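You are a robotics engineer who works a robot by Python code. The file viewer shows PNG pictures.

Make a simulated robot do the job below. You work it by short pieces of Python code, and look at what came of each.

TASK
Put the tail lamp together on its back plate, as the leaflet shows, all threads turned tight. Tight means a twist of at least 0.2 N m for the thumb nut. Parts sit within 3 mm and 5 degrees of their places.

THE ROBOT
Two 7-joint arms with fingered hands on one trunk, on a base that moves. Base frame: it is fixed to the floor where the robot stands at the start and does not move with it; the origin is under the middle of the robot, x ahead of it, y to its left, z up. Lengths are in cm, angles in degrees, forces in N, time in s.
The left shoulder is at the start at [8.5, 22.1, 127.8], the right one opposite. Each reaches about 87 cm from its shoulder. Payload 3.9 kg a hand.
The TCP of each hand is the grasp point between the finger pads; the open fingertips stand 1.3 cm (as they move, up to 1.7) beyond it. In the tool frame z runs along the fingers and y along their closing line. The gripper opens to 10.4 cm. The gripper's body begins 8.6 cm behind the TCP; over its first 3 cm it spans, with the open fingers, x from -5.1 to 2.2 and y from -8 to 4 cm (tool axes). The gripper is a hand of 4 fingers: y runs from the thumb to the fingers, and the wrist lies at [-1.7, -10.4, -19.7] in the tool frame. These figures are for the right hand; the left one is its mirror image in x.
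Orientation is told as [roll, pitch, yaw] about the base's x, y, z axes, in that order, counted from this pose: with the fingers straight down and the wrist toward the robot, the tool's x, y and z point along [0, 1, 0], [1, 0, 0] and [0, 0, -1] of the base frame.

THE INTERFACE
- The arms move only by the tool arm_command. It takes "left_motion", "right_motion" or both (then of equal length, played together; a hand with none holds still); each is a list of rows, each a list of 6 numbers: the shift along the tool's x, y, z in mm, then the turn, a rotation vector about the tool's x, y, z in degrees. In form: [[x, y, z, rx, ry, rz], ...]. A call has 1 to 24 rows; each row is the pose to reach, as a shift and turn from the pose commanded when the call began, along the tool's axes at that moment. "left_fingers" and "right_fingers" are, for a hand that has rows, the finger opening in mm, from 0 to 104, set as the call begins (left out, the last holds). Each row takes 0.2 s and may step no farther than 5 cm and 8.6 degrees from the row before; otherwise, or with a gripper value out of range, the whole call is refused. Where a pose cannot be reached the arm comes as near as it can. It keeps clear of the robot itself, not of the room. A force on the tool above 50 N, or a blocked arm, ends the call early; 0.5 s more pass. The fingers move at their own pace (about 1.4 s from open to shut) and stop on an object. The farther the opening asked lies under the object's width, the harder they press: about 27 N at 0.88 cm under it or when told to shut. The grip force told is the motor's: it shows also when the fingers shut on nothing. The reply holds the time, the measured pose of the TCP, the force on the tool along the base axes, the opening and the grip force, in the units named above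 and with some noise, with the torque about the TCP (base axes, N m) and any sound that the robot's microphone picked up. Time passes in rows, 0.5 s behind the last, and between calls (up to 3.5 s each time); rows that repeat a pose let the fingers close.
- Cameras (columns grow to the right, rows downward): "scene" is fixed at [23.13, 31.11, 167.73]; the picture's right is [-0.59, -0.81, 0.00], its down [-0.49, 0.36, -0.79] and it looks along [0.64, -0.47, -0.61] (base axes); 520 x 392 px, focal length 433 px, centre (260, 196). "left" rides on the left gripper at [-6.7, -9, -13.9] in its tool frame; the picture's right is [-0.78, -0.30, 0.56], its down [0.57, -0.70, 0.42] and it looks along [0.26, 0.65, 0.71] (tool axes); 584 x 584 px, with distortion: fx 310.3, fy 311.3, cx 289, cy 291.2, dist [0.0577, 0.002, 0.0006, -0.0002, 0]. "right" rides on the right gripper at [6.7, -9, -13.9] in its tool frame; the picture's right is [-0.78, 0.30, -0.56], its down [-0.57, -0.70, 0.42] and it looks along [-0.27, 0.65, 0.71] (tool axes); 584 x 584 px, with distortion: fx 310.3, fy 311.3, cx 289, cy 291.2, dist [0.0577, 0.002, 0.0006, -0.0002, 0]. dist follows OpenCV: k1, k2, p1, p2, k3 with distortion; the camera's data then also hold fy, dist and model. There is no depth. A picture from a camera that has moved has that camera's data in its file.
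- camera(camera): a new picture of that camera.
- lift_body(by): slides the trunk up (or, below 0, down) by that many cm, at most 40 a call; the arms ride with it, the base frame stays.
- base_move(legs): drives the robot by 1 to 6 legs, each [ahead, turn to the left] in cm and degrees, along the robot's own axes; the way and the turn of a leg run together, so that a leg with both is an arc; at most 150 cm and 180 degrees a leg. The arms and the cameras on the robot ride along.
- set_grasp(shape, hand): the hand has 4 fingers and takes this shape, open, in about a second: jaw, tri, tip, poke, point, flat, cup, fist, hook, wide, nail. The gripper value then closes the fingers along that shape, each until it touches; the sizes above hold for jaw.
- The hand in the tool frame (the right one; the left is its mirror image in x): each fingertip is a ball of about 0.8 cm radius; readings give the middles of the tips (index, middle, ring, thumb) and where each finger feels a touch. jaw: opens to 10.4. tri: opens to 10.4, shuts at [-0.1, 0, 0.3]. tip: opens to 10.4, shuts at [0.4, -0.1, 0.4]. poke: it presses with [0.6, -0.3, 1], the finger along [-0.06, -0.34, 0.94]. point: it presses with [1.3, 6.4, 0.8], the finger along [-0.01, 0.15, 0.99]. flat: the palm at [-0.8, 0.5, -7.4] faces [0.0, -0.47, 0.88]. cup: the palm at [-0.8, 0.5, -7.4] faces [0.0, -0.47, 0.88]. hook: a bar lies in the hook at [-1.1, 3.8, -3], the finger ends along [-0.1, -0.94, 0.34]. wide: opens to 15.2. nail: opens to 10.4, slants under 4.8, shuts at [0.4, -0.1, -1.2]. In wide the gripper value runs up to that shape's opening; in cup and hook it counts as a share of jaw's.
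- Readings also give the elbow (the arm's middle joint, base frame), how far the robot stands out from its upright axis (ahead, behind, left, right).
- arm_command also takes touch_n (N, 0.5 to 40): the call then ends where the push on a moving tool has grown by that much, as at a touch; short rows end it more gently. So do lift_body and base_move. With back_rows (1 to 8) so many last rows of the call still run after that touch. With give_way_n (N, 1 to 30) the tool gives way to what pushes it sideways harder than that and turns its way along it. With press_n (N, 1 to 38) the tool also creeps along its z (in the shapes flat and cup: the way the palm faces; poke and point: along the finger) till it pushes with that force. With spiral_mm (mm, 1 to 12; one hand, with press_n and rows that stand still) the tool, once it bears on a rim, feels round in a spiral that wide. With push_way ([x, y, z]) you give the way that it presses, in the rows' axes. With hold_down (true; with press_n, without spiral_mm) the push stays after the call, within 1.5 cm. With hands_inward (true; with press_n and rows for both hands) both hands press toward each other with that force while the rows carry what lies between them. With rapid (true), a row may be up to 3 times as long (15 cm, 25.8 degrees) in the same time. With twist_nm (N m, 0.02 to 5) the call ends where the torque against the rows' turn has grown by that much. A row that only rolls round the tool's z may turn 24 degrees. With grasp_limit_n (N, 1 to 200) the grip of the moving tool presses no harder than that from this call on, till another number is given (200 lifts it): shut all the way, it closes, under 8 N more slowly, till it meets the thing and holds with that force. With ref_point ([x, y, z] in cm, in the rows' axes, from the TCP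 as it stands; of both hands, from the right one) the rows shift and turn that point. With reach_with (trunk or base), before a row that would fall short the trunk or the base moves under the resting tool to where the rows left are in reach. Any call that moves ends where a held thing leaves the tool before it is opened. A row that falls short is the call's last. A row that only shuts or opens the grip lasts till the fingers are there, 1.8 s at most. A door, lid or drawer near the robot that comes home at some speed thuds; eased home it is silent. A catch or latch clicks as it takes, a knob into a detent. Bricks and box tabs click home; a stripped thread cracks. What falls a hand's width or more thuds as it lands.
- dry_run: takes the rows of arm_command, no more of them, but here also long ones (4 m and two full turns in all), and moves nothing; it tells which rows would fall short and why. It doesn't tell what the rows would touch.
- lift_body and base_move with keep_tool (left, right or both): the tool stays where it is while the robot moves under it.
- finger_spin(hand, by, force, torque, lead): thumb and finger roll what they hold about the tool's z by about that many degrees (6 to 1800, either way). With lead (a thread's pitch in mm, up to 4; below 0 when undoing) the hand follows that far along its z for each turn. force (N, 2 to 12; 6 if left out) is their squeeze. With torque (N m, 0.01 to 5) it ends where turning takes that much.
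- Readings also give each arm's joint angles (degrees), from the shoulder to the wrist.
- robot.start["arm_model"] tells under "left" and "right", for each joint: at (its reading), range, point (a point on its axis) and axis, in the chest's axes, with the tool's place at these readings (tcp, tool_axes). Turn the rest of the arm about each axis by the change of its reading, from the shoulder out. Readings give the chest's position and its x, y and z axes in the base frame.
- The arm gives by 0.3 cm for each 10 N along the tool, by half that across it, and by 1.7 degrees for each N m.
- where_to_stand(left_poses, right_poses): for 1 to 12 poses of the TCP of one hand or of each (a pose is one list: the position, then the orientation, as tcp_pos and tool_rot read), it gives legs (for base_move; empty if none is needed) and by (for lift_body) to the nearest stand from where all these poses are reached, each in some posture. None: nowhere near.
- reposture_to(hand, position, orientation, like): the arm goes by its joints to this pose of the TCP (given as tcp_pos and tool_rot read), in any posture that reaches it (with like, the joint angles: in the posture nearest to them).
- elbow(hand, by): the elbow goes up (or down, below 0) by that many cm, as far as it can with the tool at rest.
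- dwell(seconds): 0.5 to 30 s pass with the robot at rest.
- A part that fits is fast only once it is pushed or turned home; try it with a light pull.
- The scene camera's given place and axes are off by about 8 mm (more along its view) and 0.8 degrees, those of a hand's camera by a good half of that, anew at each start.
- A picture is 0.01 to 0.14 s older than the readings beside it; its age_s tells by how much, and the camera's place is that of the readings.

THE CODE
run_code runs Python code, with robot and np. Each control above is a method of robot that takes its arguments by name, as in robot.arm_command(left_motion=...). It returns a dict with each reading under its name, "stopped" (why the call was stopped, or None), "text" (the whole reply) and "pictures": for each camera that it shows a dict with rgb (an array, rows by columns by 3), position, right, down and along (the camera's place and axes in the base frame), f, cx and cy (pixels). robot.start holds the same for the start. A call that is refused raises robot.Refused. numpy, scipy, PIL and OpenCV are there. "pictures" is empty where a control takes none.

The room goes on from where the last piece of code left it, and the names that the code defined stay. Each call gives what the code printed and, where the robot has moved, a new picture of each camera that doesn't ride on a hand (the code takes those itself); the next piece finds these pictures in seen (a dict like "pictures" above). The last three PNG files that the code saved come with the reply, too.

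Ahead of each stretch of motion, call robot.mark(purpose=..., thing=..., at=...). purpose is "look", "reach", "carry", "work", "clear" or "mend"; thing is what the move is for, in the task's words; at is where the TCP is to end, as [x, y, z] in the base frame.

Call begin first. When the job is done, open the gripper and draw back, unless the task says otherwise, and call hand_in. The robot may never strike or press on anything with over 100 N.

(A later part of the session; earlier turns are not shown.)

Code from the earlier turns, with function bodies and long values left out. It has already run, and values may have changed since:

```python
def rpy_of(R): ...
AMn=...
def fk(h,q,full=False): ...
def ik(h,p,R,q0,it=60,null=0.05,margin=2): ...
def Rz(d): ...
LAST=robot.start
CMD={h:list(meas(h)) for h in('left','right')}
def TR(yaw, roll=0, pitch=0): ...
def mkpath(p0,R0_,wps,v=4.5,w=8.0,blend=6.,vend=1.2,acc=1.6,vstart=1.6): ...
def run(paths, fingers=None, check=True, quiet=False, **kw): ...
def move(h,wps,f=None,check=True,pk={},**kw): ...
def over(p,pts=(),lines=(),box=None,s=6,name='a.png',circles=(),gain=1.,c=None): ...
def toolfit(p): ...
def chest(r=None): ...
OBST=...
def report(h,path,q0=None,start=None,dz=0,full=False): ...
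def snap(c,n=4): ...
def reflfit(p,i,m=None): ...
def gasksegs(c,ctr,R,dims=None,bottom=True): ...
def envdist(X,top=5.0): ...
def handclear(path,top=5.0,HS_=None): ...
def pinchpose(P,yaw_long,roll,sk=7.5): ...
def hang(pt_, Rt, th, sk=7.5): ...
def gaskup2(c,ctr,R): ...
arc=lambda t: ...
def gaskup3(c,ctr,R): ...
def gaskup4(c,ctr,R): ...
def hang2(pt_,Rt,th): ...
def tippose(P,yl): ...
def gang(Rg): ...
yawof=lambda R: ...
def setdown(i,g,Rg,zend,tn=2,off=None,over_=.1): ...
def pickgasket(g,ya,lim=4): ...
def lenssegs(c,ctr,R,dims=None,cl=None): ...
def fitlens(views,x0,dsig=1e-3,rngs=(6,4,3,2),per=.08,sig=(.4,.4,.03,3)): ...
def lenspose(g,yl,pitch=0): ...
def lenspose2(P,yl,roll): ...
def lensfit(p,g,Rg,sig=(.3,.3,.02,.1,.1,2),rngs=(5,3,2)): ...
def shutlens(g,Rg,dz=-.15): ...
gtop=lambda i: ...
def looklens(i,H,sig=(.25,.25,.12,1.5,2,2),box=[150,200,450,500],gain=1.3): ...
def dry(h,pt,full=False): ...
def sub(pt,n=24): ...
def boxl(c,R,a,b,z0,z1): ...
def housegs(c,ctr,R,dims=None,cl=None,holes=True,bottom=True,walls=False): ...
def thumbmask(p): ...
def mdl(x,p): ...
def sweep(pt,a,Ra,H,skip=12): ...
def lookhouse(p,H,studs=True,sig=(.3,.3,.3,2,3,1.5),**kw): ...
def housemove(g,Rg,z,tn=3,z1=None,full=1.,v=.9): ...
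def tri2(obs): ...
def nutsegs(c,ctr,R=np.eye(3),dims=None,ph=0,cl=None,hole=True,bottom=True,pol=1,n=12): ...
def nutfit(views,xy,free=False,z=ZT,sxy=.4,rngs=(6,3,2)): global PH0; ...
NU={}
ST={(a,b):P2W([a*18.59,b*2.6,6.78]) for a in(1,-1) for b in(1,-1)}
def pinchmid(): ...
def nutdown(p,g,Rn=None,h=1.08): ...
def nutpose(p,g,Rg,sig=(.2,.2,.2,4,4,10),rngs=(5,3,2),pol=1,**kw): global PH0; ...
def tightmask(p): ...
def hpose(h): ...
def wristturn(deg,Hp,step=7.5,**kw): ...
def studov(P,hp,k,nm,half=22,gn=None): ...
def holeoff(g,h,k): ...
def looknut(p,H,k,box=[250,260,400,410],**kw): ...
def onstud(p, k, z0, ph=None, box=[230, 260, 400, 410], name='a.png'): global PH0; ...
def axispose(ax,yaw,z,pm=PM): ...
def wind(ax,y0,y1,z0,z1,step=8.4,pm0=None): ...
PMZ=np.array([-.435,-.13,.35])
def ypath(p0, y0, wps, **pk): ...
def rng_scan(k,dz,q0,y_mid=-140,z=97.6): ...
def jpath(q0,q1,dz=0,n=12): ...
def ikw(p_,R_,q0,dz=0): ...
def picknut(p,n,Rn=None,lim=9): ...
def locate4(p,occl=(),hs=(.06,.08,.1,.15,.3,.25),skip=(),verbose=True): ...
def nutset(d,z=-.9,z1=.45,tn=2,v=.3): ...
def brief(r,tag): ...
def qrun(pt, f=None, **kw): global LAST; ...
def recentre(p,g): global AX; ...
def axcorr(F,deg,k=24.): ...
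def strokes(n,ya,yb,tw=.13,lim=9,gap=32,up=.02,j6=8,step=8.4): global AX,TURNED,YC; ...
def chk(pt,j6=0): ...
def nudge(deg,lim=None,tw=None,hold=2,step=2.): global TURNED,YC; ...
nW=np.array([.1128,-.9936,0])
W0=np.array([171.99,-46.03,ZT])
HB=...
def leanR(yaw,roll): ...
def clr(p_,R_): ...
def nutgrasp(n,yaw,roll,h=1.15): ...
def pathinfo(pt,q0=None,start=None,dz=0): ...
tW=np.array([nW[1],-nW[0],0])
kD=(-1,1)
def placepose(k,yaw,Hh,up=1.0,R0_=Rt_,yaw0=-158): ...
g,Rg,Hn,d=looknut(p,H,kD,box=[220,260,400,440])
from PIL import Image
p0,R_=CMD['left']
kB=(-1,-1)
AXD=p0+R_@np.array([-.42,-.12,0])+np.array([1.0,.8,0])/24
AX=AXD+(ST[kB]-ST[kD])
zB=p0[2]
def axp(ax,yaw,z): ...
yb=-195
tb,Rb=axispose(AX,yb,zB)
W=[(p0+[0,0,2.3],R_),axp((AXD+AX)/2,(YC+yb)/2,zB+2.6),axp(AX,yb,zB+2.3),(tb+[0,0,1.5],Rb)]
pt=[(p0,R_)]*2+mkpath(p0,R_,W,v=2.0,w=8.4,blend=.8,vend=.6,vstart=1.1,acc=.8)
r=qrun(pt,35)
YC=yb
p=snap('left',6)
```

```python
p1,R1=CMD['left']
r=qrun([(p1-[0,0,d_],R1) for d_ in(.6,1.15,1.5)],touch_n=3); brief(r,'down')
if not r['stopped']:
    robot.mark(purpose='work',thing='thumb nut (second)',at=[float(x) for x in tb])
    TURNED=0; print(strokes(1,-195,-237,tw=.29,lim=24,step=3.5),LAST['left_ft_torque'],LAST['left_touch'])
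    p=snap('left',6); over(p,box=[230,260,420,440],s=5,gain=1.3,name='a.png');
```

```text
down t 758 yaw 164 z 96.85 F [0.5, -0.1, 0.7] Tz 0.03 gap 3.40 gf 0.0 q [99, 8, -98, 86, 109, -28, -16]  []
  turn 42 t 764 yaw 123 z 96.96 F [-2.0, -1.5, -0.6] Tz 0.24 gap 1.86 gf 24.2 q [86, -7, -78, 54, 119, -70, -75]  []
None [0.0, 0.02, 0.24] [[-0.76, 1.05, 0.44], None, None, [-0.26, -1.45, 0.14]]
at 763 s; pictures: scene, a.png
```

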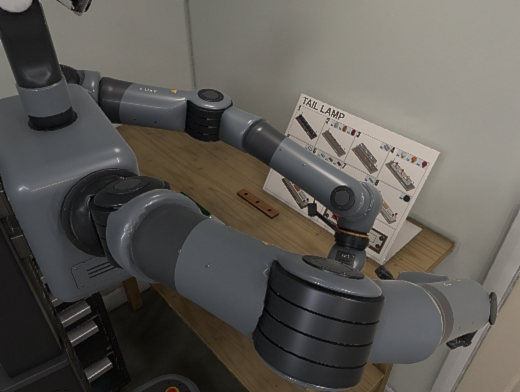

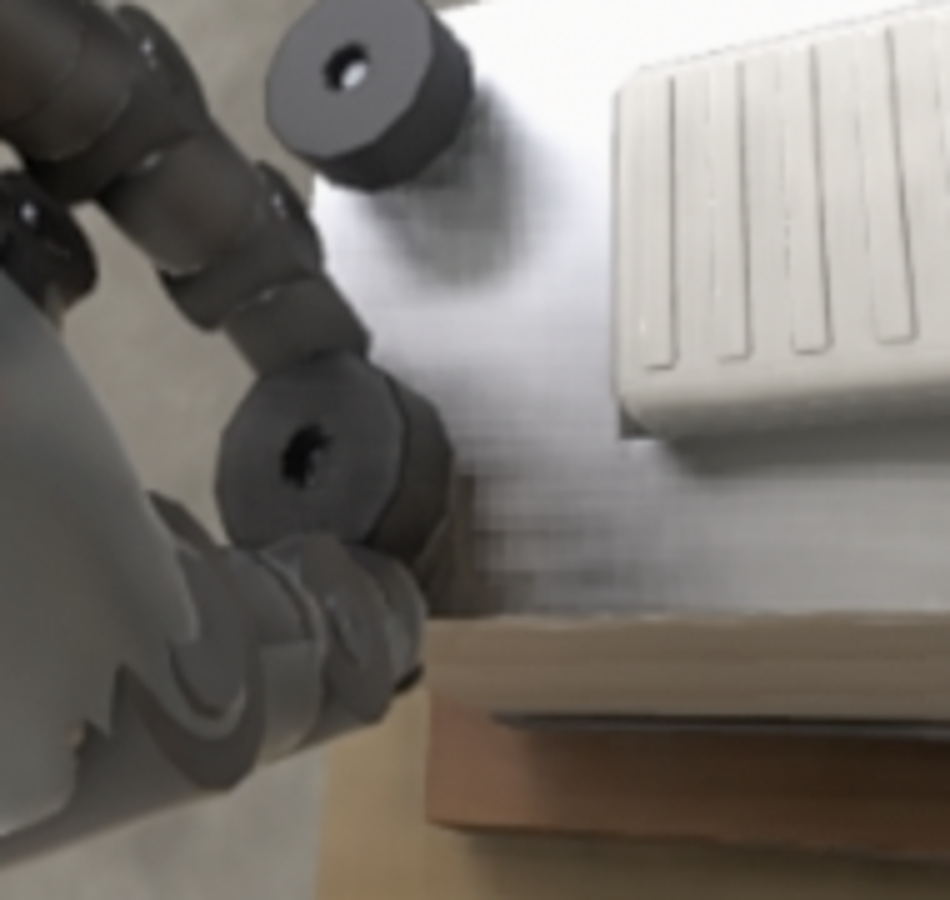

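```python
pB0=p; print(LAST['left_fingertips'])
r=nudge(6,hold=3)
p=snap('left',6); pB1=p
a1,_=over(pB0,box=[255,310,335,390],s=7,gain=2.5,name=None); b1,_=over(pB1,box=[255,310,335,390],s=7,gain=2.5,name=None)
Image.fromarray(np.hstack([a1,b1])).save('a.png')
```

```text
[[-0.81, 1.57, 0.33], [1.07, -0.23, -5.74], [3.0, -0.56, -6.37], [-0.13, -1.95, 0.21]]
  nudge 47 t 765 yaw 117 z 97.01 F [-2.7, -0.9, 0.1] Tz 0.34 gap 1.87 gf 24.0 q [87, -11, -76, 48, 119, -76, -82]  []
   [0.04, 0.05, 0.34] [[-0.8, 1.15, 0.43], None, None, [-0.21, -1.45, 0.19]] [-0.81, 1.57, 0.33] [-0.17, -1.92, 0.2]
at 765 s; pictures: scene, a.png
```

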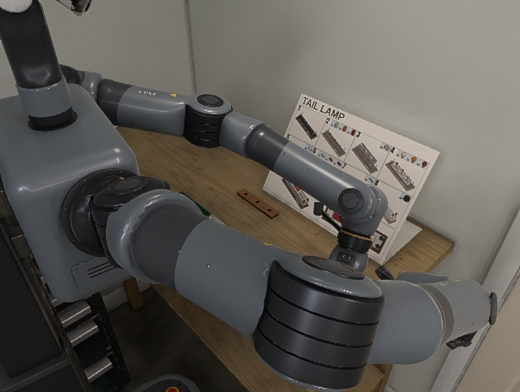

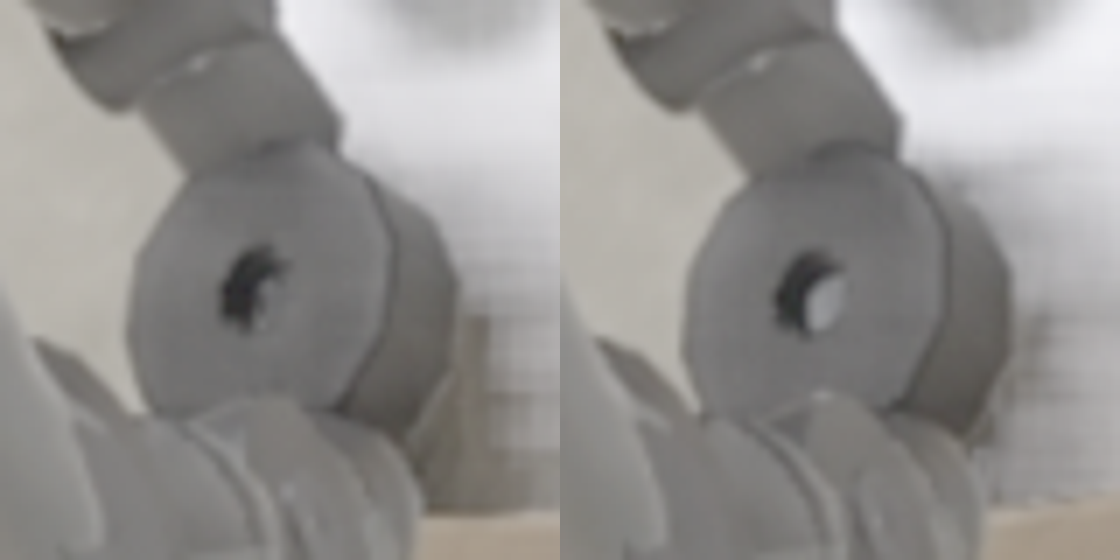

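```python
p0,R_=CMD['left']; AXB=p0+R_@np.array([-.48,-.15,0])+np.array([-2.3,-1.0,0])/24
AX=AXB+(ST[kD]-ST[kB]); zB=p0[2]+.03; print(AX,AXD)
yb=-203; tb,Rb=axispose(AX,yb,zB)
W=[(p0+[0,0,2.3],R_),axp((AXB+AX)/2,(YC+yb)/2,zB+2.6),axp(AX,yb,zB+2.3),(tb+[0,0,1.5],Rb)]
pt=[(p0,R_)]*2+mkpath(p0,R_,W,v=2.0,w=8.4,blend=.8,vend=.6,vstart=1.1,acc=.8)
report('left',pt)
robot.mark(purpose='reach',thing='thumb nut (third)',at=[float(x) for x in tb])
r=qrun(pt,35); brief(r,'over D'); YC=yb
p=snap('left',6); pD0=p; g,ph=onstud(p,kD,-1.25,box=[230,260,420,440])
```

```text
[58.59 -6.99 97.03] [58.61 -6.93 97.05]
left rows 10 link-axis dist {'chest': 37.0, 'studs': 22.5, 'bench': 23.2, 'leaf': 27.0} min elbow z 124.9 ikerr 0.0 margins [71 12 52 47 44 39 90] end q [ 98   8 -94  92 105 -31 -15] elb [100. -12. 132.]
  over D t 768 yaw 157 z 98.60 F [-0.6, -1.1, -0.2] Tz -0.02 gap 3.49 gf 0.2 q [100, 8, -95, 91, 108, -30, -18]  []
  nut gap to housing -0.00 off [ 0.02 -0.09] phase 0 score 31 in tool [-0.49  0.05  3.04] housing [-0.07  0.12  0.13 -0.26 -0.23  0.14]
at 768 s; pictures: scene, a.png
```

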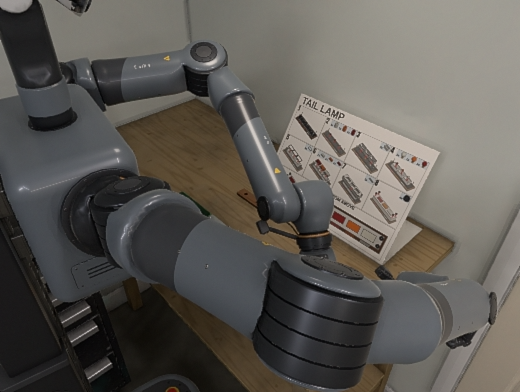

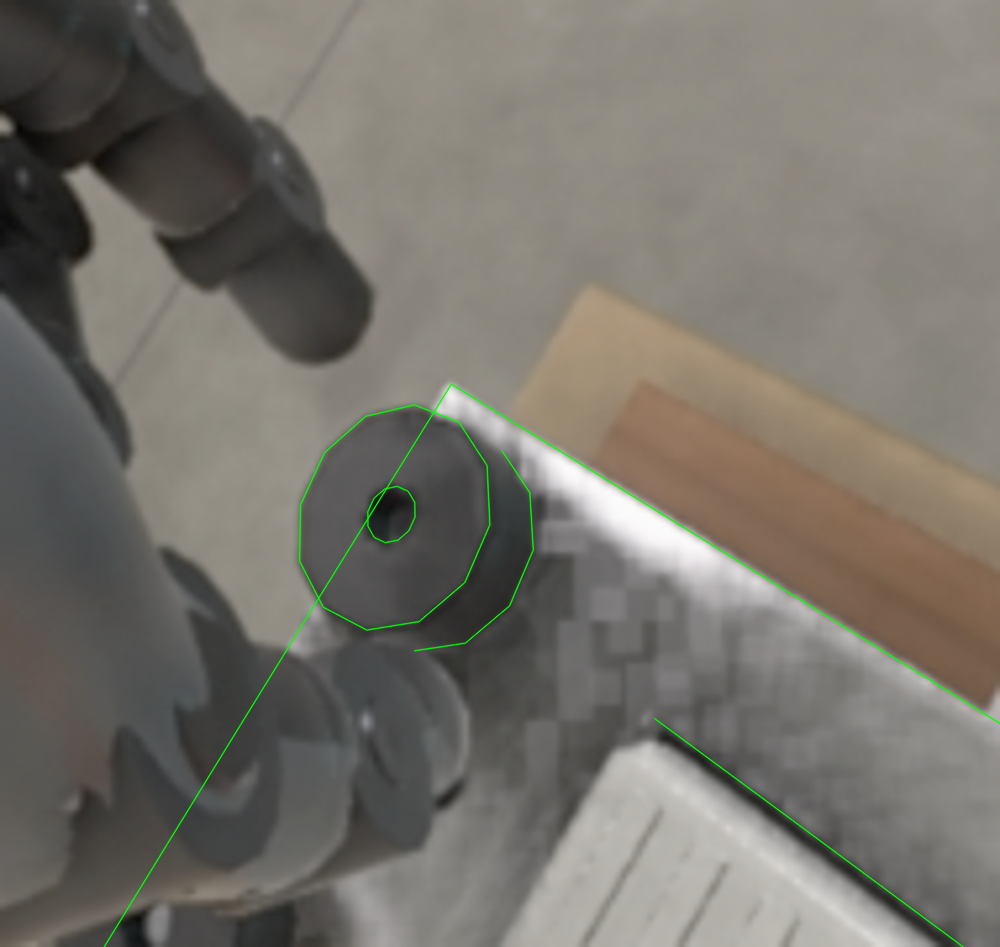

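```python
p1,R1=CMD['left']; sh=R1@np.array([-.04,.1,0]); AX=AX+sh
r=qrun([(p1+sh-[0,0,d_],R1) for d_ in(.6,1.15,1.52)],touch_n=3); brief(r,'down')
if not r['stopped']:
    robot.mark(purpose='work',thing='thumb nut (third)',at=[float(x) for x in tb])
    r=qrun([tuple(CMD['left'])]*2,0,grasp_limit_n=24); brief(r,'grip'); TURNED=0; print(r['left_touch'])
    pD1=snap('left',6)
    r=nudge(10,hold=1); pD2=snap('left',6)
    if r['left_ft_torque'][2]<.27: r=nudge(7,hold=1)
    pD3=snap('left',6)
    Image.fromarray(np.hstack([over(P,box=[255,310,335,390],s=6,gain=2.5,name=None)[0] for P in(pD1,pD2,pD3)])).save('a.png')
```

```text
down t 769 yaw 156 z 97.04 F [0.8, 0.1, -0.4] Tz 0.02 gap 3.49 gf 0.1 q [98, 7, -96, 90, 107, -30, -18]  []
  grip t 771 yaw 157 z 97.03 F [0.8, 1.4, -0.1] Tz 0.19 gap 1.95 gf 24.0 q [99, 7, -96, 90, 107, -29, -18]  []
[[-0.81, 1.17, 0.38], None, None, [-0.01, -1.42, 0.22]]
  nudge 9 t 772 yaw 147 z 97.01 F [1.3, 2.8, 0.2] Tz 0.29 gap 1.92 gf 23.7 q [93, 5, -90, 85, 112, -40, -35]  []
   [0.0, 0.02, 0.29] [[-0.8, 1.08, 0.47], None, None, [-0.13, -1.56, 0.29]] [-0.78, 1.59, 0.44] [-0.18, -2.07, 0.26]
at 772 s; pictures: scene, a.png
```

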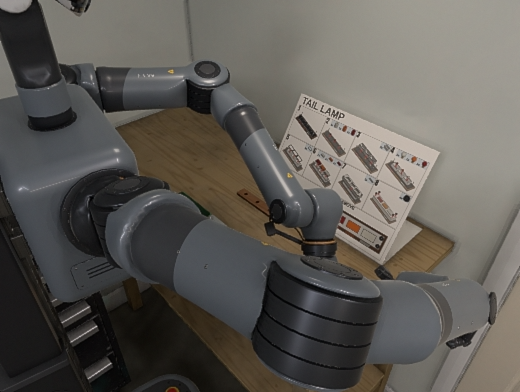

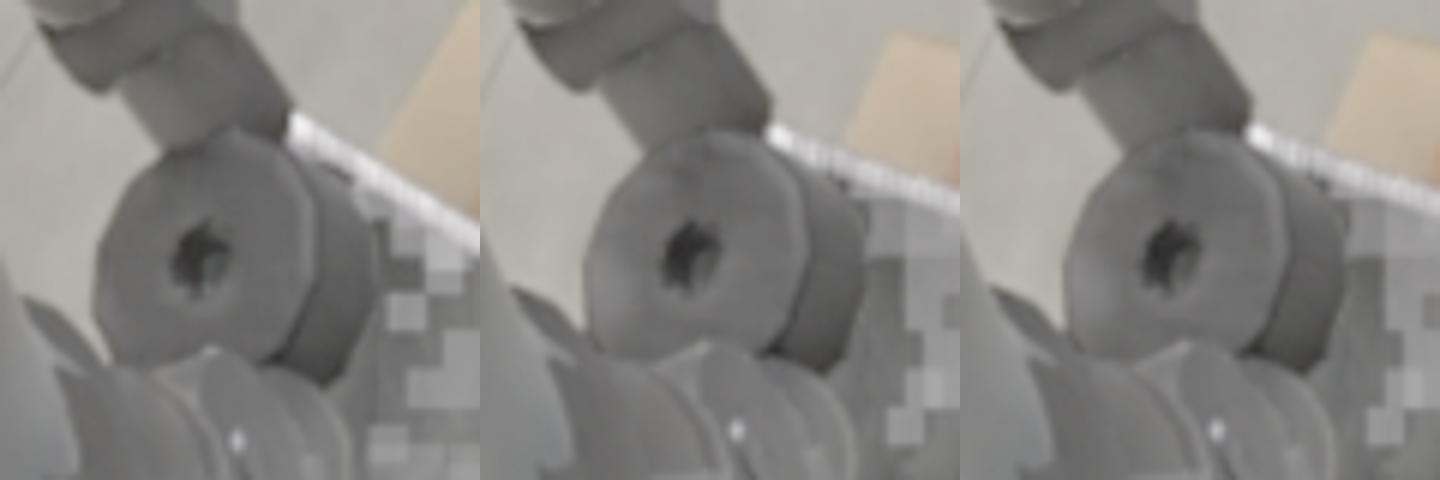

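```python
print(AMn['left']['rng']); print(HB); print(LAST['text'][-700:]); print({k:np.array(v).shape for k,v in OBST.items()})
```

```text
[[ -66.  170.]
 [ -23.  147.]
 [-147.  147.]
 [   2.  144.]
 [-164.  164.]
 [-115.  115.]
 [-172.  172.]]
[((-0.9, 2.4, 0.38), 0.9), ((-0.95, 3.5, -0.9), 0.95), ((-1.1, 4.4, -3.3), 1.05), ((-1.2, 3, -7.3), 1.3), ((1.1, 3.2, -3.5), 1.05), ((3.3, 3.0, -3.8), 1.05), ((3.1, 0.4, -4), 1.0), ((0, -2.7, 0.3), 0.95), ((0, -3.8, -2.2), 1.3), ((0, -5, -5.5), 1.8), ((-6.7, -9, -13.9), 2.0), ((1.7, -10.4, -19.7), 5.0), ((1, -7, -15), 4.5), ((-2.5, -8, -8.6), 0), ((-2.5, -8, -12.9), 0), ((-2.5, 4, -8.6), 0), ((-2.5, 4, -12.9), 0), ((5.1, -8, -8.6), 0), ((5.1, -8, -12.9), 0), ((5.1, 4, -8.6), 0), ((5.1, 4, -12.9), 0)]
6.3]
right_tool_rot: [-0.1, -0.1, -104.0]
right_wrist_force: [-0.5, 0.3, 0.3]
right_ft_torque: [-0.02, 0.02, -0.01]
right_finger_gap: 3.28
right_gripper_force: 0.0
right_shape: tri
right_fingertips: [[0.89, 2.44, 0.45], [-1.18, 2.42, 0.33], [-3.01, -0.73, -5.39], [-0.04, -2.46, 0.3]]
right_joint angles: [89.0, 99.5, -120.2, 98.4, -104.0, 22.3, -139.0]
right_elbow: [38.33, 13.15, 137.08]
left joints allow a turn about the tool's z of: [40.0, -10.0]
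trunk travel left (down, up): [-73.4, 20.6]
robot x, y, heading: [88.52, 25.73, -93.2]
stands out: [58.5, 23.5, 29.5, 56.6]
chest position: [88.37, 25.97, 128.23]
chest axes: [[-0.0568, -0.9984, 0.0], [0.9984, -0.0568, 0.0001], [-0.0001, 0.0, 1.0]]
{'chest': (575, 3), 'studs': (4, 3), 'bench': (1580, 3), 'leaf': (352, 3)}
at 772 s; pictures: none, as the robot has not moved
```

```python
kC=(1,-1); kA=(1,1); rg=AMn['left']['rng']
def sweep(ax,yaw0,q0,dz,sgn,z=97.2,step=8.4,maxn=32,mg=6,dqm=24):
    c,C=chest(); c=c+[0,0,dz]; q=np.array(q0,float); y=yaw0; out=[]
    for i in range(maxn):
        qn=q
        for k in range(1,4):
            p_,R_=axispose(ax,y+sgn*step*k/3,z); qn,e=ik('left',C.T@(p_-c),C.T@R_,qn,it=4,null=0,margin=1)
        if e>.15 or np.minimum(qn-rg[:,0],rg[:,1]-qn).min()<mg or np.abs(qn-q).max()>dqm: break
        q=qn; y+=sgn*step; out.append((y,q.copy()))
    return out
def elb(q,dz=0):
    c,C=chest(); return fk('left',q,True)[2][3]@C.T+c+[0,0,dz]
rs=np.random.RandomState(0)
import time; t0=time.time()
for dz in(0,10,18):
    for y0 in(-60,-150,-240,-330):
        sols=[]
        for tr in range(14):
            q0=np.array([rs.uniform(20,110),rs.uniform(10,90),rs.uniform(-110,-40),rs.uniform(80,130),rs.uniform(-120,120),rs.uniform(-80,80),rs.uniform(-120,120)])
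            q,e=ikw(*axispose(ST[kC],y0,97.2),q0,dz)
            if e>.05 or np.minimum(q-rg[:,0],rg[:,1]-q).min()<8: continue
            if any(np.abs(q-s).max()<22 for s in sols): continue
            sols.append(q)
            f=sweep(ST[kC],y0,q,dz,-1); b=sweep(ST[kC],y0,q,dz,1)
            ya=b[-1][0] if b else y0; yb_=f[-1][0] if f else y0
            if ya-yb_>120: print(dz,y0,q.round(0).astype(int),'elb',elb(q,dz).round(0),'range %.0f..%.0f'%(ya,yb_),'=',round(ya-yb_))
print(time.time()-t0)
```

```text
0 -60 [ 103   42 -110  135 -119   87  -29] elb [116. -12. 138.] range 192..-68 = 260
0 -240 [ 107   57 -136  114  -27   48   55] elb [122.  -8. 141.] range -215..-433 = 218
0 -240 [ 58  63 -77 109 -66  75  81] elb [130.  -4. 124.] range -164..-425 = 260
0 -240 [  88   64 -113  111  -47   58   69] elb [127.  -7. 134.] range -173..-425 = 252
0 -330 [  79   44  -88  129  103 -103 -135] elb [119. -12. 128.] range -212..-364 = 151
0 -330 [  90   41 -103  107  -76   95   23] elb [117. -12. 132.] range -170..-422 = 252
0 -330 [ 104   39 -108  127  116  -82 -142] elb [114. -12. 139.] range -204..-364 = 160
0 -330 [ 126   22 -139  109  -42   63    4] elb [104.  -8. 146.] range -313..-439 = 126
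10 -60 [   5   37  -71  129  -20 -106  104] elb [125.  13. 114.] range -60..-186 = 126
10 -150 [  83   67 -139  129  -30  -24  106] elb [130.  -5. 142.] range -108..-419 = 311
10 -240 [ 71  58 -97 119 113 -55 -89] elb [127.  -8. 137.] range -55..-383 = 328
10 -240 [  78   54 -115  100  -49   51   63] elb [125.  -9. 138.] range -164..-458 = 294
10 -240 [ 38  54 -63 120  94 -78 -83] elb [129.  -1. 125.] range -156..-324 = 168
10 -330 [  84   34 -108  118   97  -85 -139] elb [114. -13. 138.] range -61..-389 = 328
10 -330 [  80   33 -108   96  -84   88   21] elb [114. -13. 136.] range -170..-456 = 286
18 -60 [-13  25 -59 112 -35 -87  95] elb [120.  23. 119.] range -18..-194 = 176
18 -60 [ 24  43 -92 119  -7 -98 128] elb [126.   5. 125.] range -43..-329 = 286
18 -60 [  90   14 -130  110 -131   74  -12] elb [105. -13. 145.] range 200..-94 = 294
18 -150 [ 18  65 -79 123   8 -29  35] elb [134.   8. 133.] range -16..-192 = 176
18 -150 [-29   3 -23 123  20 -69 -48] elb [110.  30. 120.] range -116..-242 = 126
18 -150 [  47   66 -110  118  -18  -23   76] elb [133.   0. 138.] range -41..-377 = 336
18 -150 [ -5  53 -54 124  22 -40   4] elb [132.  17. 127.] range -32..-368 = 336
18 -240 [ 11  28 -41 106  65 -99 -96] elb [122.   9. 121.] range -106..-265 = 160
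18 -240 [ 57  50 -93 108 103 -56 -92] elb [125.  -7. 138.] range -5..-383 = 378
18 -240 [  68   46 -114   88  -51   49   58] elb [123.  -9. 140.] range -47..-433 = 386
18 -330 [  67   27 -105   84  -95   88   18] elb [114. -11. 137.] range -170..-456 = 286
18 -330 [  93   14 -128  105  109  -62 -145] elb [104. -13. 147.] range -179..-380 = 202
18 -330 [  86   18 -127   84  -72   70   16] elb [107. -13. 144.] range -61..-431 = 370
16.720070838928223
at 772 s; pictures: none, as the robot has not moved
```

```python
def showsweep(ax,y0,q0,dz,every=3):
    q,e=ikw(*axispose(ax,y0,97.2),q0,dz); f=sweep(ax,y0,q,dz,-1,maxn=24); b=sweep(ax,y0,q,dz,1,maxn=24)
    L=b[::-1]+[(y0,q)]+f
    for y,qq in L[::every]: print('   %5.0f'%y,qq.round(0).astype(int),'elb',elb(qq,dz).round(0))
print('F dz0 C'); showsweep(ST[kC],-270,[75,55,-95,110,-60,70,55],0)
print('F dz0 A'); showsweep(ST[kA],-270,[75,55,-95,110,-60,70,55],0)
print('N dz10 C'); showsweep(ST[kC],-270,[71,58,-97,119,113,-55,-89],10)
print('N dz14 A'); showsweep(ST[kA],-270,[65,55,-95,115,108,-55,-89],14)
print('nut3 grasps')
for yw,ln in((-158,20),(-170,20),(-180,20),(-175,24),(-15,-7),(-15,7),(0,-10)):
    g3,R3=nutgrasp(NU[3][0],yw,ln,h=1.2)
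    for q0 in([60,55,-75,55,130,-34,-83],[60,55,-75,55,-50,34,97],[50,50,-75,70,-30,-50,90]):
        q,e=ikw(g3,R3,q0); print(yw,ln,'toward wall %.2f'%(R3[:,2]@nW),clr(g3,R3),q.round(0).astype(int),round(e,2))
```

```text
F dz0 C
    -169 [  81   85 -109  130  -81   21  148] elb [134.   1. 134.]
    -194 [  73   80 -101  123  -60   36  109] elb [134.  -0. 132.]
    -220 [ 73  72 -98 116 -56  52  89] elb [131.  -3. 131.]
    -245 [ 76  63 -97 109 -56  67  73] elb [128.  -7. 130.]
    -270 [ 79  55 -98 105 -60  79  58] elb [124.  -9. 130.]
    -295 [ 83  48 -99 104 -66  89  43] elb [121. -11. 130.]
    -320 [  87   43 -100  105  -74   95   29] elb [118. -12. 131.]
    -346 [  91   39 -102  110  -83   97   14] elb [116. -13. 132.]
    -371 [  95   38 -104  118  -94   97    0] elb [115. -13. 134.]
    -396 [  99   39 -107  126 -106   93  -14] elb [114. -12. 136.]
    -421 [ 104   42 -111  135 -119   86  -29] elb [115. -11. 139.]
F dz0 A
    -178 [  78   86 -108  136  -85   23  145] elb [135.   2. 134.]
    -203 [  73   80 -102  129  -65   37  109] elb [134.  -0. 132.]
    -228 [ 74  72 -99 123 -60  53  89] elb [131.  -4. 131.]
    -253 [ 77  62 -99 117 -61  67  74] elb [128.  -7. 130.]
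    -278 [ 80  53 -99 113 -64  78  60] elb [124. -10. 130.]
    -304 [  84   45 -100  112  -69   87   47] elb [120. -12. 130.]
    -329 [  88   39 -101  114  -76   93   33] elb [116. -13. 131.]
    -354 [  92   35 -103  118  -85   97   19] elb [113. -13. 132.]
    -379 [  96   32 -105  125  -95   97    6] elb [112. -13. 134.]
    -404 [ 101   32 -107  133 -107   94   -8] elb [111. -13. 136.]
N dz10 C
     -68 [  1  39 -69 130 -23 -98  96] elb [126.  15. 114.]
     -94 [  4  53 -71 136 -17 -79  83] elb [131.  13. 119.]
    -119 [ 10  65 -72 138  -8 -57  67] elb [135.  11. 124.]
    -144 [ 22  74 -78 138   8 -38  45] elb [136.   8. 129.]
    -169 [ 45  77 -94 136  37 -25  12] elb [135.   3. 134.]
    -194 [  69   71 -107  132   85  -24  -37] elb [132.  -3. 139.]
    -220 [ 70  64 -99 125 108 -42 -72] elb [129.  -6. 137.]
    -245 [ 71  56 -97 118 113 -58 -92] elb [126.  -8. 136.]
    -270 [  74   48  -98  115  112  -71 -107] elb [122. -10. 136.]
    -295 [  77   41 -100  114  107  -80 -121] elb [119. -12. 136.]
    -320 [  80   36 -104  117   99  -86 -134] elb [116. -12. 136.]
    -346 [  83   32 -110  122   89  -90 -146] elb [114. -13. 137.]
    -371 [  87   30 -117  128   75  -90 -158] elb [112. -13. 139.]
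N dz14 A
     -68 [-25  26 -60 123 -45 -83  84] elb [120.  29. 117.]
     -94 [-21  40 -61 129 -35 -68  70] elb [127.  26. 120.]
    -119 [-14  53 -62 133 -21 -54  55] elb [132.  22. 123.]
    -144 [  0  65 -69 135  -2 -40  37] elb [135.  15. 128.]
    -169 [ 23  72 -83 135  25 -30  10] elb [136.   8. 132.]
    -194 [  50   70 -100  134   61  -27  -27] elb [133.  -0. 136.]
    -220 [  60   63 -100  128   91  -38  -63] elb [130.  -4. 138.]
    -245 [ 64  54 -99 122 101 -53 -85] elb [126.  -7. 137.]
    -270 [  67   46 -100  118  102  -66 -101] elb [122.  -9. 136.]
    -295 [  71   38 -103  117   99  -76 -114] elb [119. -11. 136.]
    -320 [  74   32 -108  118   93  -83 -127] elb [115. -12. 137.]
    -346 [  78   26 -114  122   84  -87 -139] elb [112. -13. 138.]
    -371 [  82   22 -121  127   72  -88 -150] elb [109. -13. 139.]
    -396 [  88   18 -130  132   57  -87 -160] elb [107. -13. 141.]
nut3 grasps
-158 20 toward wall 0.34 {'wall': np.float64(0.9), 'leaf': np.float64(12.0), 'table': np.float64(1.5)} [ 58  55 -68  44 132 -46 -95] 0.0
-158 20 toward wall 0.34 {'wall': np.float64(0.9), 'leaf': np.float64(12.0), 'table': np.float64(1.5)} [ 51  48 -66  23 -36  53  62] 0.0
-158 20 toward wall 0.34 {'wall': np.float64(0.9), 'leaf': np.float64(12.0), 'table': np.float64(1.5)} [ 51  47 -63  22 -39  54  62] 0.0
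-170 20 toward wall 0.34 {'wall': np.float64(1.4), 'leaf': np.float64(12.9), 'table': np.float64(1.5)} [  54   39  -21   26   91  -69 -108] 0.69
-170 20 toward wall 0.34 {'wall': np.float64(1.4), 'leaf': np.float64(12.9), 'table': np.float64(1.5)} [  63   38 -145   10   49   67   43] 7.12
-170 20 toward wall 0.34 {'wall': np.float64(1.4), 'leaf': np.float64(12.9), 'table': np.float64(1.5)} [  69   44 -145   25   47   63   38] 4.68
-180 20 toward wall 0.33 {'wall': np.float64(1.4), 'leaf': np.float64(14.0), 'table': np.float64(1.5)} [  54   39  -21   27   91  -77 -115] 2.93
-180 20 toward wall 0.33 {'wall': np.float64(1.4), 'leaf': np.float64(14.0), 'table': np.float64(1.5)} [  62   36 -145    4   62   77   38] 20.16
-180 20 toward wall 0.33 {'wall': np.float64(1.4), 'leaf': np.float64(14.0), 'table': np.float64(1.5)} [  62   36 -145    4   62   77   38] 20.16
-175 24 toward wall 0.40 {'wall': np.float64(2.0), 'leaf': np.float64(13.5), 'table': np.float64(1.5)} [  53   39  -18   27   91  -71 -115] 0.89
-175 24 toward wall 0.40 {'wall': np.float64(2.0), 'leaf': np.float64(13.5), 'table': np.float64(1.5)} [  68   45 -145   25   49   65   31] 4.51
-175 24 toward wall 0.40 {'wall': np.float64(2.0), 'leaf': np.float64(13.5), 'table': np.float64(1.5)} [  68   45 -145   25   49   65   31] 4.51
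-15 -7 toward wall 0.10 {'wall': np.float64(1.6), 'leaf': np.float64(4.1), 'table': np.float64(1.5)} [  41   21   10   55  162   80 -107] 0.0
-15 -7 toward wall 0.10 {'wall': np.float64(1.6), 'leaf': np.float64(4.1), 'table': np.float64(1.5)} [  92   38 -145   65   92  -45  133] 0.0
-15 -7 toward wall 0.10 {'wall': np.float64(1.6), 'leaf': np.float64(4.1), 'table': np.float64(1.5)} [ 45  36 -44  56  21 -80 106] 0.0
-15 7 toward wall -0.10 {'wall': np.float64(-1.3), 'leaf': np.float64(1.3), 'table': np.float64(1.5)} [  60   24   -1   23  162   79 -106] 0.0
-15 7 toward wall -0.10 {'wall': np.float64(-1.3), 'leaf': np.float64(1.3), 'table': np.float64(1.5)} [  83   27 -141   38  107  -62  107] 0.0
-15 7 toward wall -0.10 {'wall': np.float64(-1.3), 'leaf': np.float64(1.3), 'table': np.float64(1.5)} [ 59  24 -51  26  25 -80  95] 0.0
0 -10 toward wall 0.17 {'wall': np.float64(-0.1), 'leaf': np.float64(2.4), 'table': np.float64(1.4)} [ 45  22   6  48 162  85 -90] 0.0
0 -10 toward wall 0.17 {'wall': np.float64(-0.1), 'leaf': np.float64(2.4), 'table': np.float64(1.4)} [  88   37 -138   58   95  -55  141] 0.0
0 -10 toward wall 0.17 {'wall': np.float64(-0.1), 'leaf': np.float64(2.4), 'table': np.float64(1.4)} [ 47  30 -39  48  16 -85 117] 0.0
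at 772 s; pictures: none, as the robot has not moved
```

```python
a,Ra=CMD['left']; print(YC)
for yw,ln in((-158,20),(-152,22),(-146,24)):
    g3,R3=nutgrasp(NU[3][0],yw,ln,h=1.2); hv3=g3-3.5*R3[:,2]
    W=[(a+[0,0,3.3],Ra),((76,-16,101),TR(-192)),((100,-21,99),TR(-178)),((117,-27,98),leanR((yw-178)/2,8)),((123.5,-38,96.5),leanR(yw,ln-3)),(hv3,R3)]
    pt=[(a,Ra)]*2+mkpath(a,Ra,W,v=4.95,w=8.5,vend=1.0,acc=1.8)
    print(yw,ln,clr(g3,R3)); q=report('left',pt); q=report('left',[(g3,R3)],q0=q,start=(hv3,R3))
    if len(pt)<24: dry('left',pt+[(g3,R3)])
```

```text
-212.9
-158 20 {'wall': np.float64(0.9), 'leaf': np.float64(12.0), 'table': np.float64(1.5)}
left rows 23 link-axis dist {'chest': 35.1, 'studs': 21.1, 'bench': 17.9, 'leaf': 23.2} min elbow z 126.6 ikerr 0.0 margins [72 28 43 18 20 74 78] end q [ 65  63 -83  55 143 -40 -93] elb [129.  -6. 127.]
left rows 1 link-axis dist {'chest': 34.4, 'studs': 37.8, 'bench': 14.6, 'leaf': 26.2} min elbow z 123.5 ikerr 0.0 margins [107  77  68  39  20  69  72] end q [ 62  54 -78  41 143 -45 -99] elb [126.  -7. 123.]
every row is in reach
-152 22 {'wall': np.float64(0.8), 'leaf': np.float64(11.5), 'table': np.float64(1.5)}
left rows 22 link-axis dist {'chest': 35.2, 'studs': 21.1, 'bench': 17.6, 'leaf': 23.3} min elbow z 127.6 ikerr 0.0 margins [72 28 44 18 25 73 87] end q [ 66  67 -85  65 138 -29 -84] elb [131.  -4. 128.]
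left rows 1 link-axis dist {'chest': 34.4, 'studs': 38.8, 'bench': 14.4, 'leaf': 25.4} min elbow z 124.4 ikerr 0.0 margins [108  82  66  51  24  81  81] end q [ 61  59 -80  53 139 -33 -90] elb [128.  -6. 124.]
every row is in reach
-146 24 {'wall': np.float64(0.8), 'leaf': np.float64(11.0), 'table': np.float64(1.5)}
left rows 22 link-axis dist {'chest': 35.3, 'studs': 21.1, 'bench': 17.3, 'leaf': 23.3} min elbow z 128.5 ikerr 0.0 margins [ 72  28  44  18  35  73 102] end q [ 67  70 -90  74 128 -19 -69] elb [131.  -4. 129.]
left rows 1 link-axis dist {'chest': 34.4, 'studs': 39.3, 'bench': 14.1, 'leaf': 24.4} min elbow z 125.1 ikerr 0.0 margins [108  83  63  61  33  92  94] end q [ 61  63 -83  63 130 -22 -77] elb [130.  -5. 125.]
every row is in reach
at 772 s; pictures: scene
```

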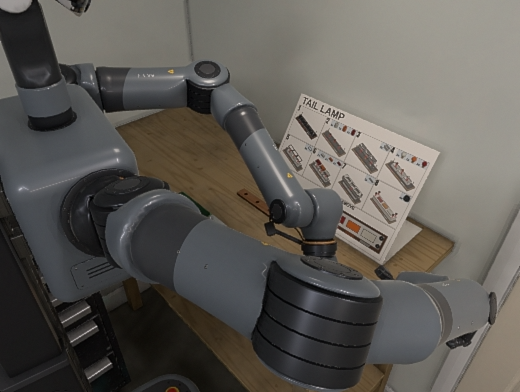

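```python
yw,ln=-156,20.5
g3,R3=nutgrasp(NU[3][0],yw,ln,h=1.2); hv3=g3-3.5*R3[:,2]
W=[(a+[0,0,3.2],Ra),((76,-16,100.3),TR(-205)),((100,-21,99),TR(-186)),((117,-27,98),leanR(-172,8)),((123.5,-38,96.5),leanR(yw-3,ln-3)),(hv3,R3)]
pt3=[(a,Ra)]*2+mkpath(a,Ra,W,v=4.95,w=8.5,vend=1.0,acc=1.8)
q=report('left',pt3,full=True); print(clr(g3,R3),min(clr(*x)['leaf'] for x in pt3),min(clr(*x)['wall'] for x in pt3))
for DZ,yp in((10,-215),(10,-235)):
    s=hv3+[0,0,DZ]; Rp=Rz(yp-yw)@R3; tp=ST[kC]+[0,0,1.0]-Rp@Hn[0]
    W=[((120,-33,102.5),leanR(yw-12,14)),((105,-19,102.5),leanR((yw+2*yp)/3,14)),(tp+[.7,-.7,2.3],Rp),(tp,Rp)]
    ptc=mkpath(s,R3,W,v=4.9,w=8.4,vend=.8,acc=1.6,vstart=1.6); print(DZ,yp); q2=report('left',ptc,q0=q,start=(s,R3),dz=DZ,full=True)
```

```text
left rows 22 link-axis dist {'chest': 34.9, 'studs': 21.1, 'bench': 17.8, 'leaf': 21.9} min elbow z 126.6 ikerr 0.0 margins [75 28 53 22 24 73 82] end q [ 64  64 -81  59 139 -37 -89] elb [130.  -5. 127.]
[58. -7. 97.] [ 93.   5. -90.  85. 112. -40. -35.] 0.0 elb [ 99. -11. 129.] wr [ 66. -14. 117.]
[58. -7. 97.] [ 93.   5. -90.  85. 112. -40. -35.] 0.0 elb [ 99. -11. 129.] wr [ 66. -14. 117.]
[58. -7. 99.] [ 94.   6. -88.  86. 112. -41. -34.] 0.0 elb [ 99. -11. 130.] wr [ 66. -14. 118.]
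[ 60.  -8. 100.] [ 95.  12. -88.  91. 113. -41. -33.] 0.0 elb [102. -12. 131.] wr [ 68. -15. 120.]
[ 65. -10. 100.] [ 94.  20. -90.  98. 113. -40. -34.] 0.0 elb [106. -13. 132.] wr [ 73. -17. 120.]
[ 69. -13. 100.] [ 93.  29. -90. 103. 113. -40. -35.] 0.0 elb [110. -13. 132.] wr [ 78. -19. 120.]
[ 74. -15. 100.] [ 91.  37. -91. 108. 114. -40. -38.] 0.0 elb [114. -13. 133.] wr [ 82. -21. 120.]
[ 78. -16. 100.] [ 90.  45. -92. 112. 115. -40. -40.] 0.0 elb [118. -12. 133.] wr [ 87. -22. 120.]
[ 83. -17. 100.] [ 88.  53. -93. 116. 115. -39. -42.] 0.0 elb [122. -10. 134.] wr [ 92. -23. 120.]
[ 88. -18. 100.] [ 86.  62. -94. 119. 116. -39. -44.] 0.0 elb [126.  -8. 134.] wr [ 98. -23. 119.]
[ 93. -20.  99.] [ 84.  69. -94. 121. 118. -39. -48.] 0.0 elb [129.  -5. 134.] wr [103. -23. 119.]
[ 98. -21.  99.] [ 82.  76. -94. 121. 121. -40. -53.] 0.0 elb [132.  -3. 134.] wr [108. -24. 119.]
[102. -22.  99.] [ 80.  82. -93. 120. 123. -41. -58.] 0.0 elb [133.  -0. 135.] wr [113. -24. 119.]
[107. -23.  99.] [ 77.  87. -92. 117. 126. -41. -64.] 0.0 elb [135.   2. 135.] wr [118. -24. 118.]
[112. -25.  98.] [ 75.  91. -92. 114. 130. -41. -71.] 0.0 elb [136.   4. 135.] wr [122. -24. 118.]
[116. -28.  98.] [ 72.  92. -90. 108. 134. -40. -77.] 0.0 elb [136.   4. 135.] wr [127. -25. 117.]
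[119. -31.  97.] [ 70.  90. -89. 100. 136. -39. -80.] 0.0 elb [136.   4. 134.] wr [130. -27. 117.]
[122. -35.  97.] [ 69.  86. -88.  91. 138. -36. -82.] 0.0 elb [135.   2. 133.] wr [132. -29. 116.]
[123. -40.  96.] [ 67.  79. -86.  81. 139. -35. -85.] 0.0 elb [134.  -0. 131.] wr [133. -31. 114.]
[124. -43.  94.] [ 66.  72. -84.  71. 140. -36. -87.] 0.0 elb [132.  -3. 129.] wr [133. -34. 113.]
[124. -45.  93.] [ 65.  67. -82.  63. 140. -37. -89.] 0.0 elb [131.  -4. 127.] wr [133. -36. 112.]
[124. -46.  93.] [ 64.  65. -82.  59. 140. -38. -90.] 0.0 elb [130.  -5. 127.] wr [132. -36. 111.]
{'wall': np.float64(0.8), 'leaf': np.float64(11.8), 'table': np.float64(1.5)} 9.1 2.1
10 -215
left rows 14 link-axis dist {'chest': 39.6, 'studs': 24.4, 'bench': 24.3, 'leaf': 27.8} min elbow z 137.1 ikerr 0.0 margins [101  59  43   5  23  77  81] end q [  67   78 -103  137  101  -20  -82] elb [134.  -0. 140.]
[123. -44. 103.] [ 64.  68. -82.  64. 140. -37. -89.] 0.0 elb [131.  -4. 137.] wr [132. -35. 121.]
[123. -42. 103.] [ 64.  72. -84.  72. 140. -36. -89.] 0.0 elb [132.  -3. 138.] wr [132. -34. 121.]
[121. -37. 103.] [ 64.  78. -85.  82. 140. -36. -89.] 0.0 elb [134.  -1. 140.] wr [131. -31. 121.]
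[119. -33. 103.] [ 64.  82. -87.  91. 139. -36. -90.] 0.0 elb [135.   1. 141.] wr [130. -28. 121.]
[117. -30. 103.] [ 65.  85. -88.  99. 138. -35. -90.] 0.0 elb [135.   2. 141.] wr [128. -26. 121.]
[113. -27. 102.] [ 65.  87. -90. 107. 135. -34. -90.] 0.0 elb [136.   3. 142.] wr [125. -24. 121.]
[110. -24. 102.] [ 67.  87. -91. 114. 132. -33. -89.] 0.0 elb [136.   3. 142.] wr [122. -22. 121.]
[107. -21. 102.] [ 68.  87. -93. 120. 128. -32. -88.] 0.0 elb [135.   3. 142.] wr [119. -20. 121.]
[104. -17. 102.] [ 68.  86. -94. 126. 124. -30. -88.] 0.0 elb [135.   2. 142.] wr [116. -18. 121.]
[101. -14. 102.] [ 69.  85. -96. 131. 119. -28. -88.] 0.0 elb [135.   2. 142.] wr [113. -15. 121.]
[ 98. -11. 102.] [ 69.  84. -98. 136. 113. -26. -87.] 0.0 elb [135.   1. 142.] wr [111. -13. 120.]
[ 97.  -9. 102.] [  69.   82. -101.  138.  108.  -24.  -86.] 0.0 elb [134.   1. 141.] wr [109. -12. 120.]
[ 96.  -8. 100.] [  68.   80. -103.  138.  103.  -22.  -83.] 0.0 elb [134.  -0. 140.] wr [109. -11. 118.]
[96. -8. 99.] [  68.   78. -104.  137.  102.  -21.  -82.] 0.0 elb [134.  -0. 140.] wr [108. -11. 118.]
10 -235
left rows 15 link-axis dist {'chest': 42.3, 'studs': 24.4, 'bench': 24.3, 'leaf': 26.6} min elbow z 137.2 ikerr 0.0 margins [103  62  53  14  23  71  64] end q [  64   73  -93  128  118  -40 -107] elb [133.  -2. 138.]
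[123. -44. 103.] [ 64.  68. -82.  64. 140. -37. -89.] 0.0 elb [131.  -4. 137.] wr [132. -35. 121.]
[123. -42. 103.] [ 64.  72. -84.  72. 140. -36. -89.] 0.0 elb [132.  -3. 138.] wr [132. -34. 121.]
[121. -37. 103.] [ 64.  78. -85.  82. 140. -36. -89.] 0.0 elb [134.  -1. 140.] wr [131. -31. 121.]
[119. -33. 103.] [ 64.  82. -86.  91. 140. -37. -91.] 0.0 elb [135.   1. 141.] wr [130. -28. 121.]
[117. -30. 103.] [ 64.  84. -87.  98. 139. -38. -94.] 0.0 elb [135.   2. 141.] wr [128. -26. 121.]
[114. -27. 102.] [ 64.  85. -87. 103. 137. -40. -96.] 0.0 elb [135.   2. 141.] wr [125. -25. 121.]
[111. -25. 102.] [ 65.  85. -88. 108. 135. -41. -98.] 0.0 elb [135.   2. 141.] wr [123. -24. 121.]
[108. -22. 102.] [ 66.  84. -88. 112. 133. -42. -99.] 0.0 elb [135.   2. 141.] wr [120. -23. 121.]
[105. -19. 102.] [  66.   83.  -89.  117.  131.  -43. -101.] 0.0 elb [135.   1. 141.] wr [117. -22. 121.]
[103. -16. 102.] [  66.   82.  -89.  121.  129.  -44. -103.] 0.0 elb [134.   1. 141.] wr [114. -20. 121.]
[100. -13. 102.] [  66.   80.  -90.  125.  126.  -44. -105.] 0.0 elb [134.   0. 141.] wr [112. -18. 121.]
[ 98. -11. 102.] [  66.   78.  -91.  128.  124.  -44. -107.] 0.0 elb [134.  -1. 140.] wr [109. -17. 120.]
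[ 97.  -9. 102.] [  66.   76.  -91.  130.  122.  -43. -108.] 0.0 elb [133.  -1. 139.] wr [108. -16. 120.]
[ 96.  -8. 100.] [  65.   74.  -93.  129.  119.  -41. -107.] 0.0 elb [133.  -2. 139.] wr [107. -15. 118.]
[96. -8. 99.] [  65.   73.  -93.  129.  118.  -41. -107.] 0.0 elb [133.  -2. 138.] wr [107. -15. 118.]
at 772 s; pictures: none, as the robot has not moved
```

```python
robot.mark(purpose='reach',thing='thumb nut (fourth)',at=[float(x) for x in g3])
r=run({'left':pt3},{'left':34})
p=snap('left',6); n=nutfit([p],NU[3][0][:2]); n3=n
s0=(n[0]-W0)@tW; ln_=[np.array([W0+tW*(s0+t) for t in np.linspace(-15,15,30)])]
over(p,lines=n[2][0]+ln_,box=[150,200,450,500],s=3,gain=1.4,name='a.png')
pt_,Rt=toolfit(p); print('nut grip centre in tool',(Rt.T@(n[0]+[0,0,1.2]-pt_)).round(2),'from wall',(W0-n[0])@nW, pt_-CMD['left'][0])
```

```text
t 778.0 stopped: None base [88.52, 25.73, -93.2] chest [88.35, 25.94, 127.79]
  left [123.55, -46.16, 92.9] [20.2, -3.8, -157.2] F [-0.2, 0.5, 0.1] T [0.02, -0.01, -0.01] gap 3.39 gf 0.0 q [65.3, 64.4, -82.2, 58.5, 140.3, -38.2, -90.4] elb [129.51, -5.28, 126.54]
  + left joints allow a turn about the tool's z of [30.0, -50.0]
  err [-0.21 -0.37 -0.04] [ 0.   -0.09 -0.41]
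  nut [124.12 -46.67] phase 20 dims [1.31 1.6  0.33 0.54] score 27
nut grip centre in tool [-0.71 -0.55  3.68] from wall 4.767130246874084 [-0.1  -0.18 -0.02]
at 778 s; pictures: scene, a.png
```

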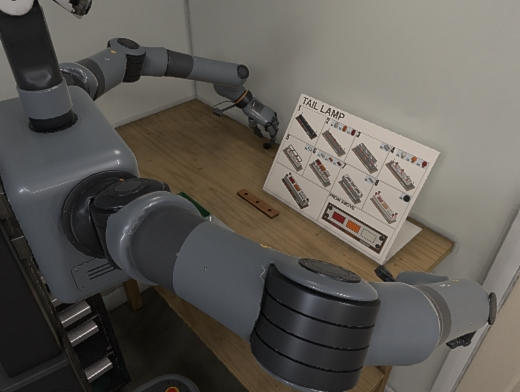

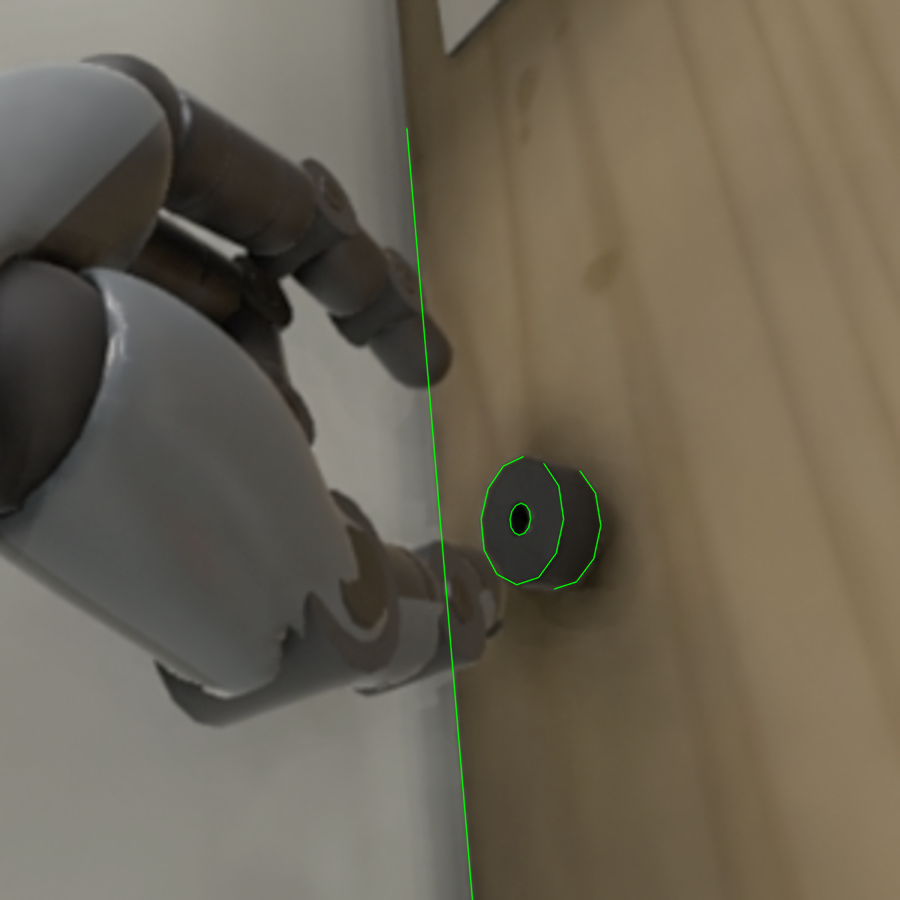

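```python
g3,R3=nutgrasp(n3[0],-156.5,20.5,h=1.2); e=CMD['left'][0]-pt_; g3=g3+e
r=move('left',[(g3-1.8*R3[:,2],R3),(g3,R3)],touch_n=3,pk=dict(v=.7,blend=.4,vend=.3,vstart=.7,acc=.2))
p=snap('left',6); n=nutfit([p],n3[0][:2]); a,Ra=toolfit(p); e=Ra.T@(n[0]+[0,0,1.15]-a); print('nut grip centre in tool',e.round(2),'PMZ',PMZ,'mid',pinchmid())
over(p,lines=n[2][0],box=[200,260,400,460],s=4,gain=1.4,name='b.png');
```

```text
rows 6
t 779.8 stopped: None base [88.52, 25.73, -93.2] chest [88.33, 25.94, 127.79]
  left [124.02, -46.99, 89.69] [20.2, -3.9, -157.2] F [0.1, 0.0, -0.7] T [-0.01, 0.0, -0.02] gap 3.39 gf 0.1 q [61.5, 57.5, -77.3, 47.7, 139.9, -41.3, -95.6] elb [127.69, -6.42, 123.56]
  + left joints allow a turn about the tool's z of [10.0, -60.0]
  err [-0.25 -0.28 -0.01] [ 0.04 -0.05  0.03]
  nut [124.12 -46.77] phase 16 dims [1.32 1.61 0.33 0.54] score 13
nut grip centre in tool [-0.4  -0.27  0.41] PMZ [-0.43 -0.13  0.35] mid [-0.39 -0.15  0.35]
at 780 s; pictures: scene, b.png
```

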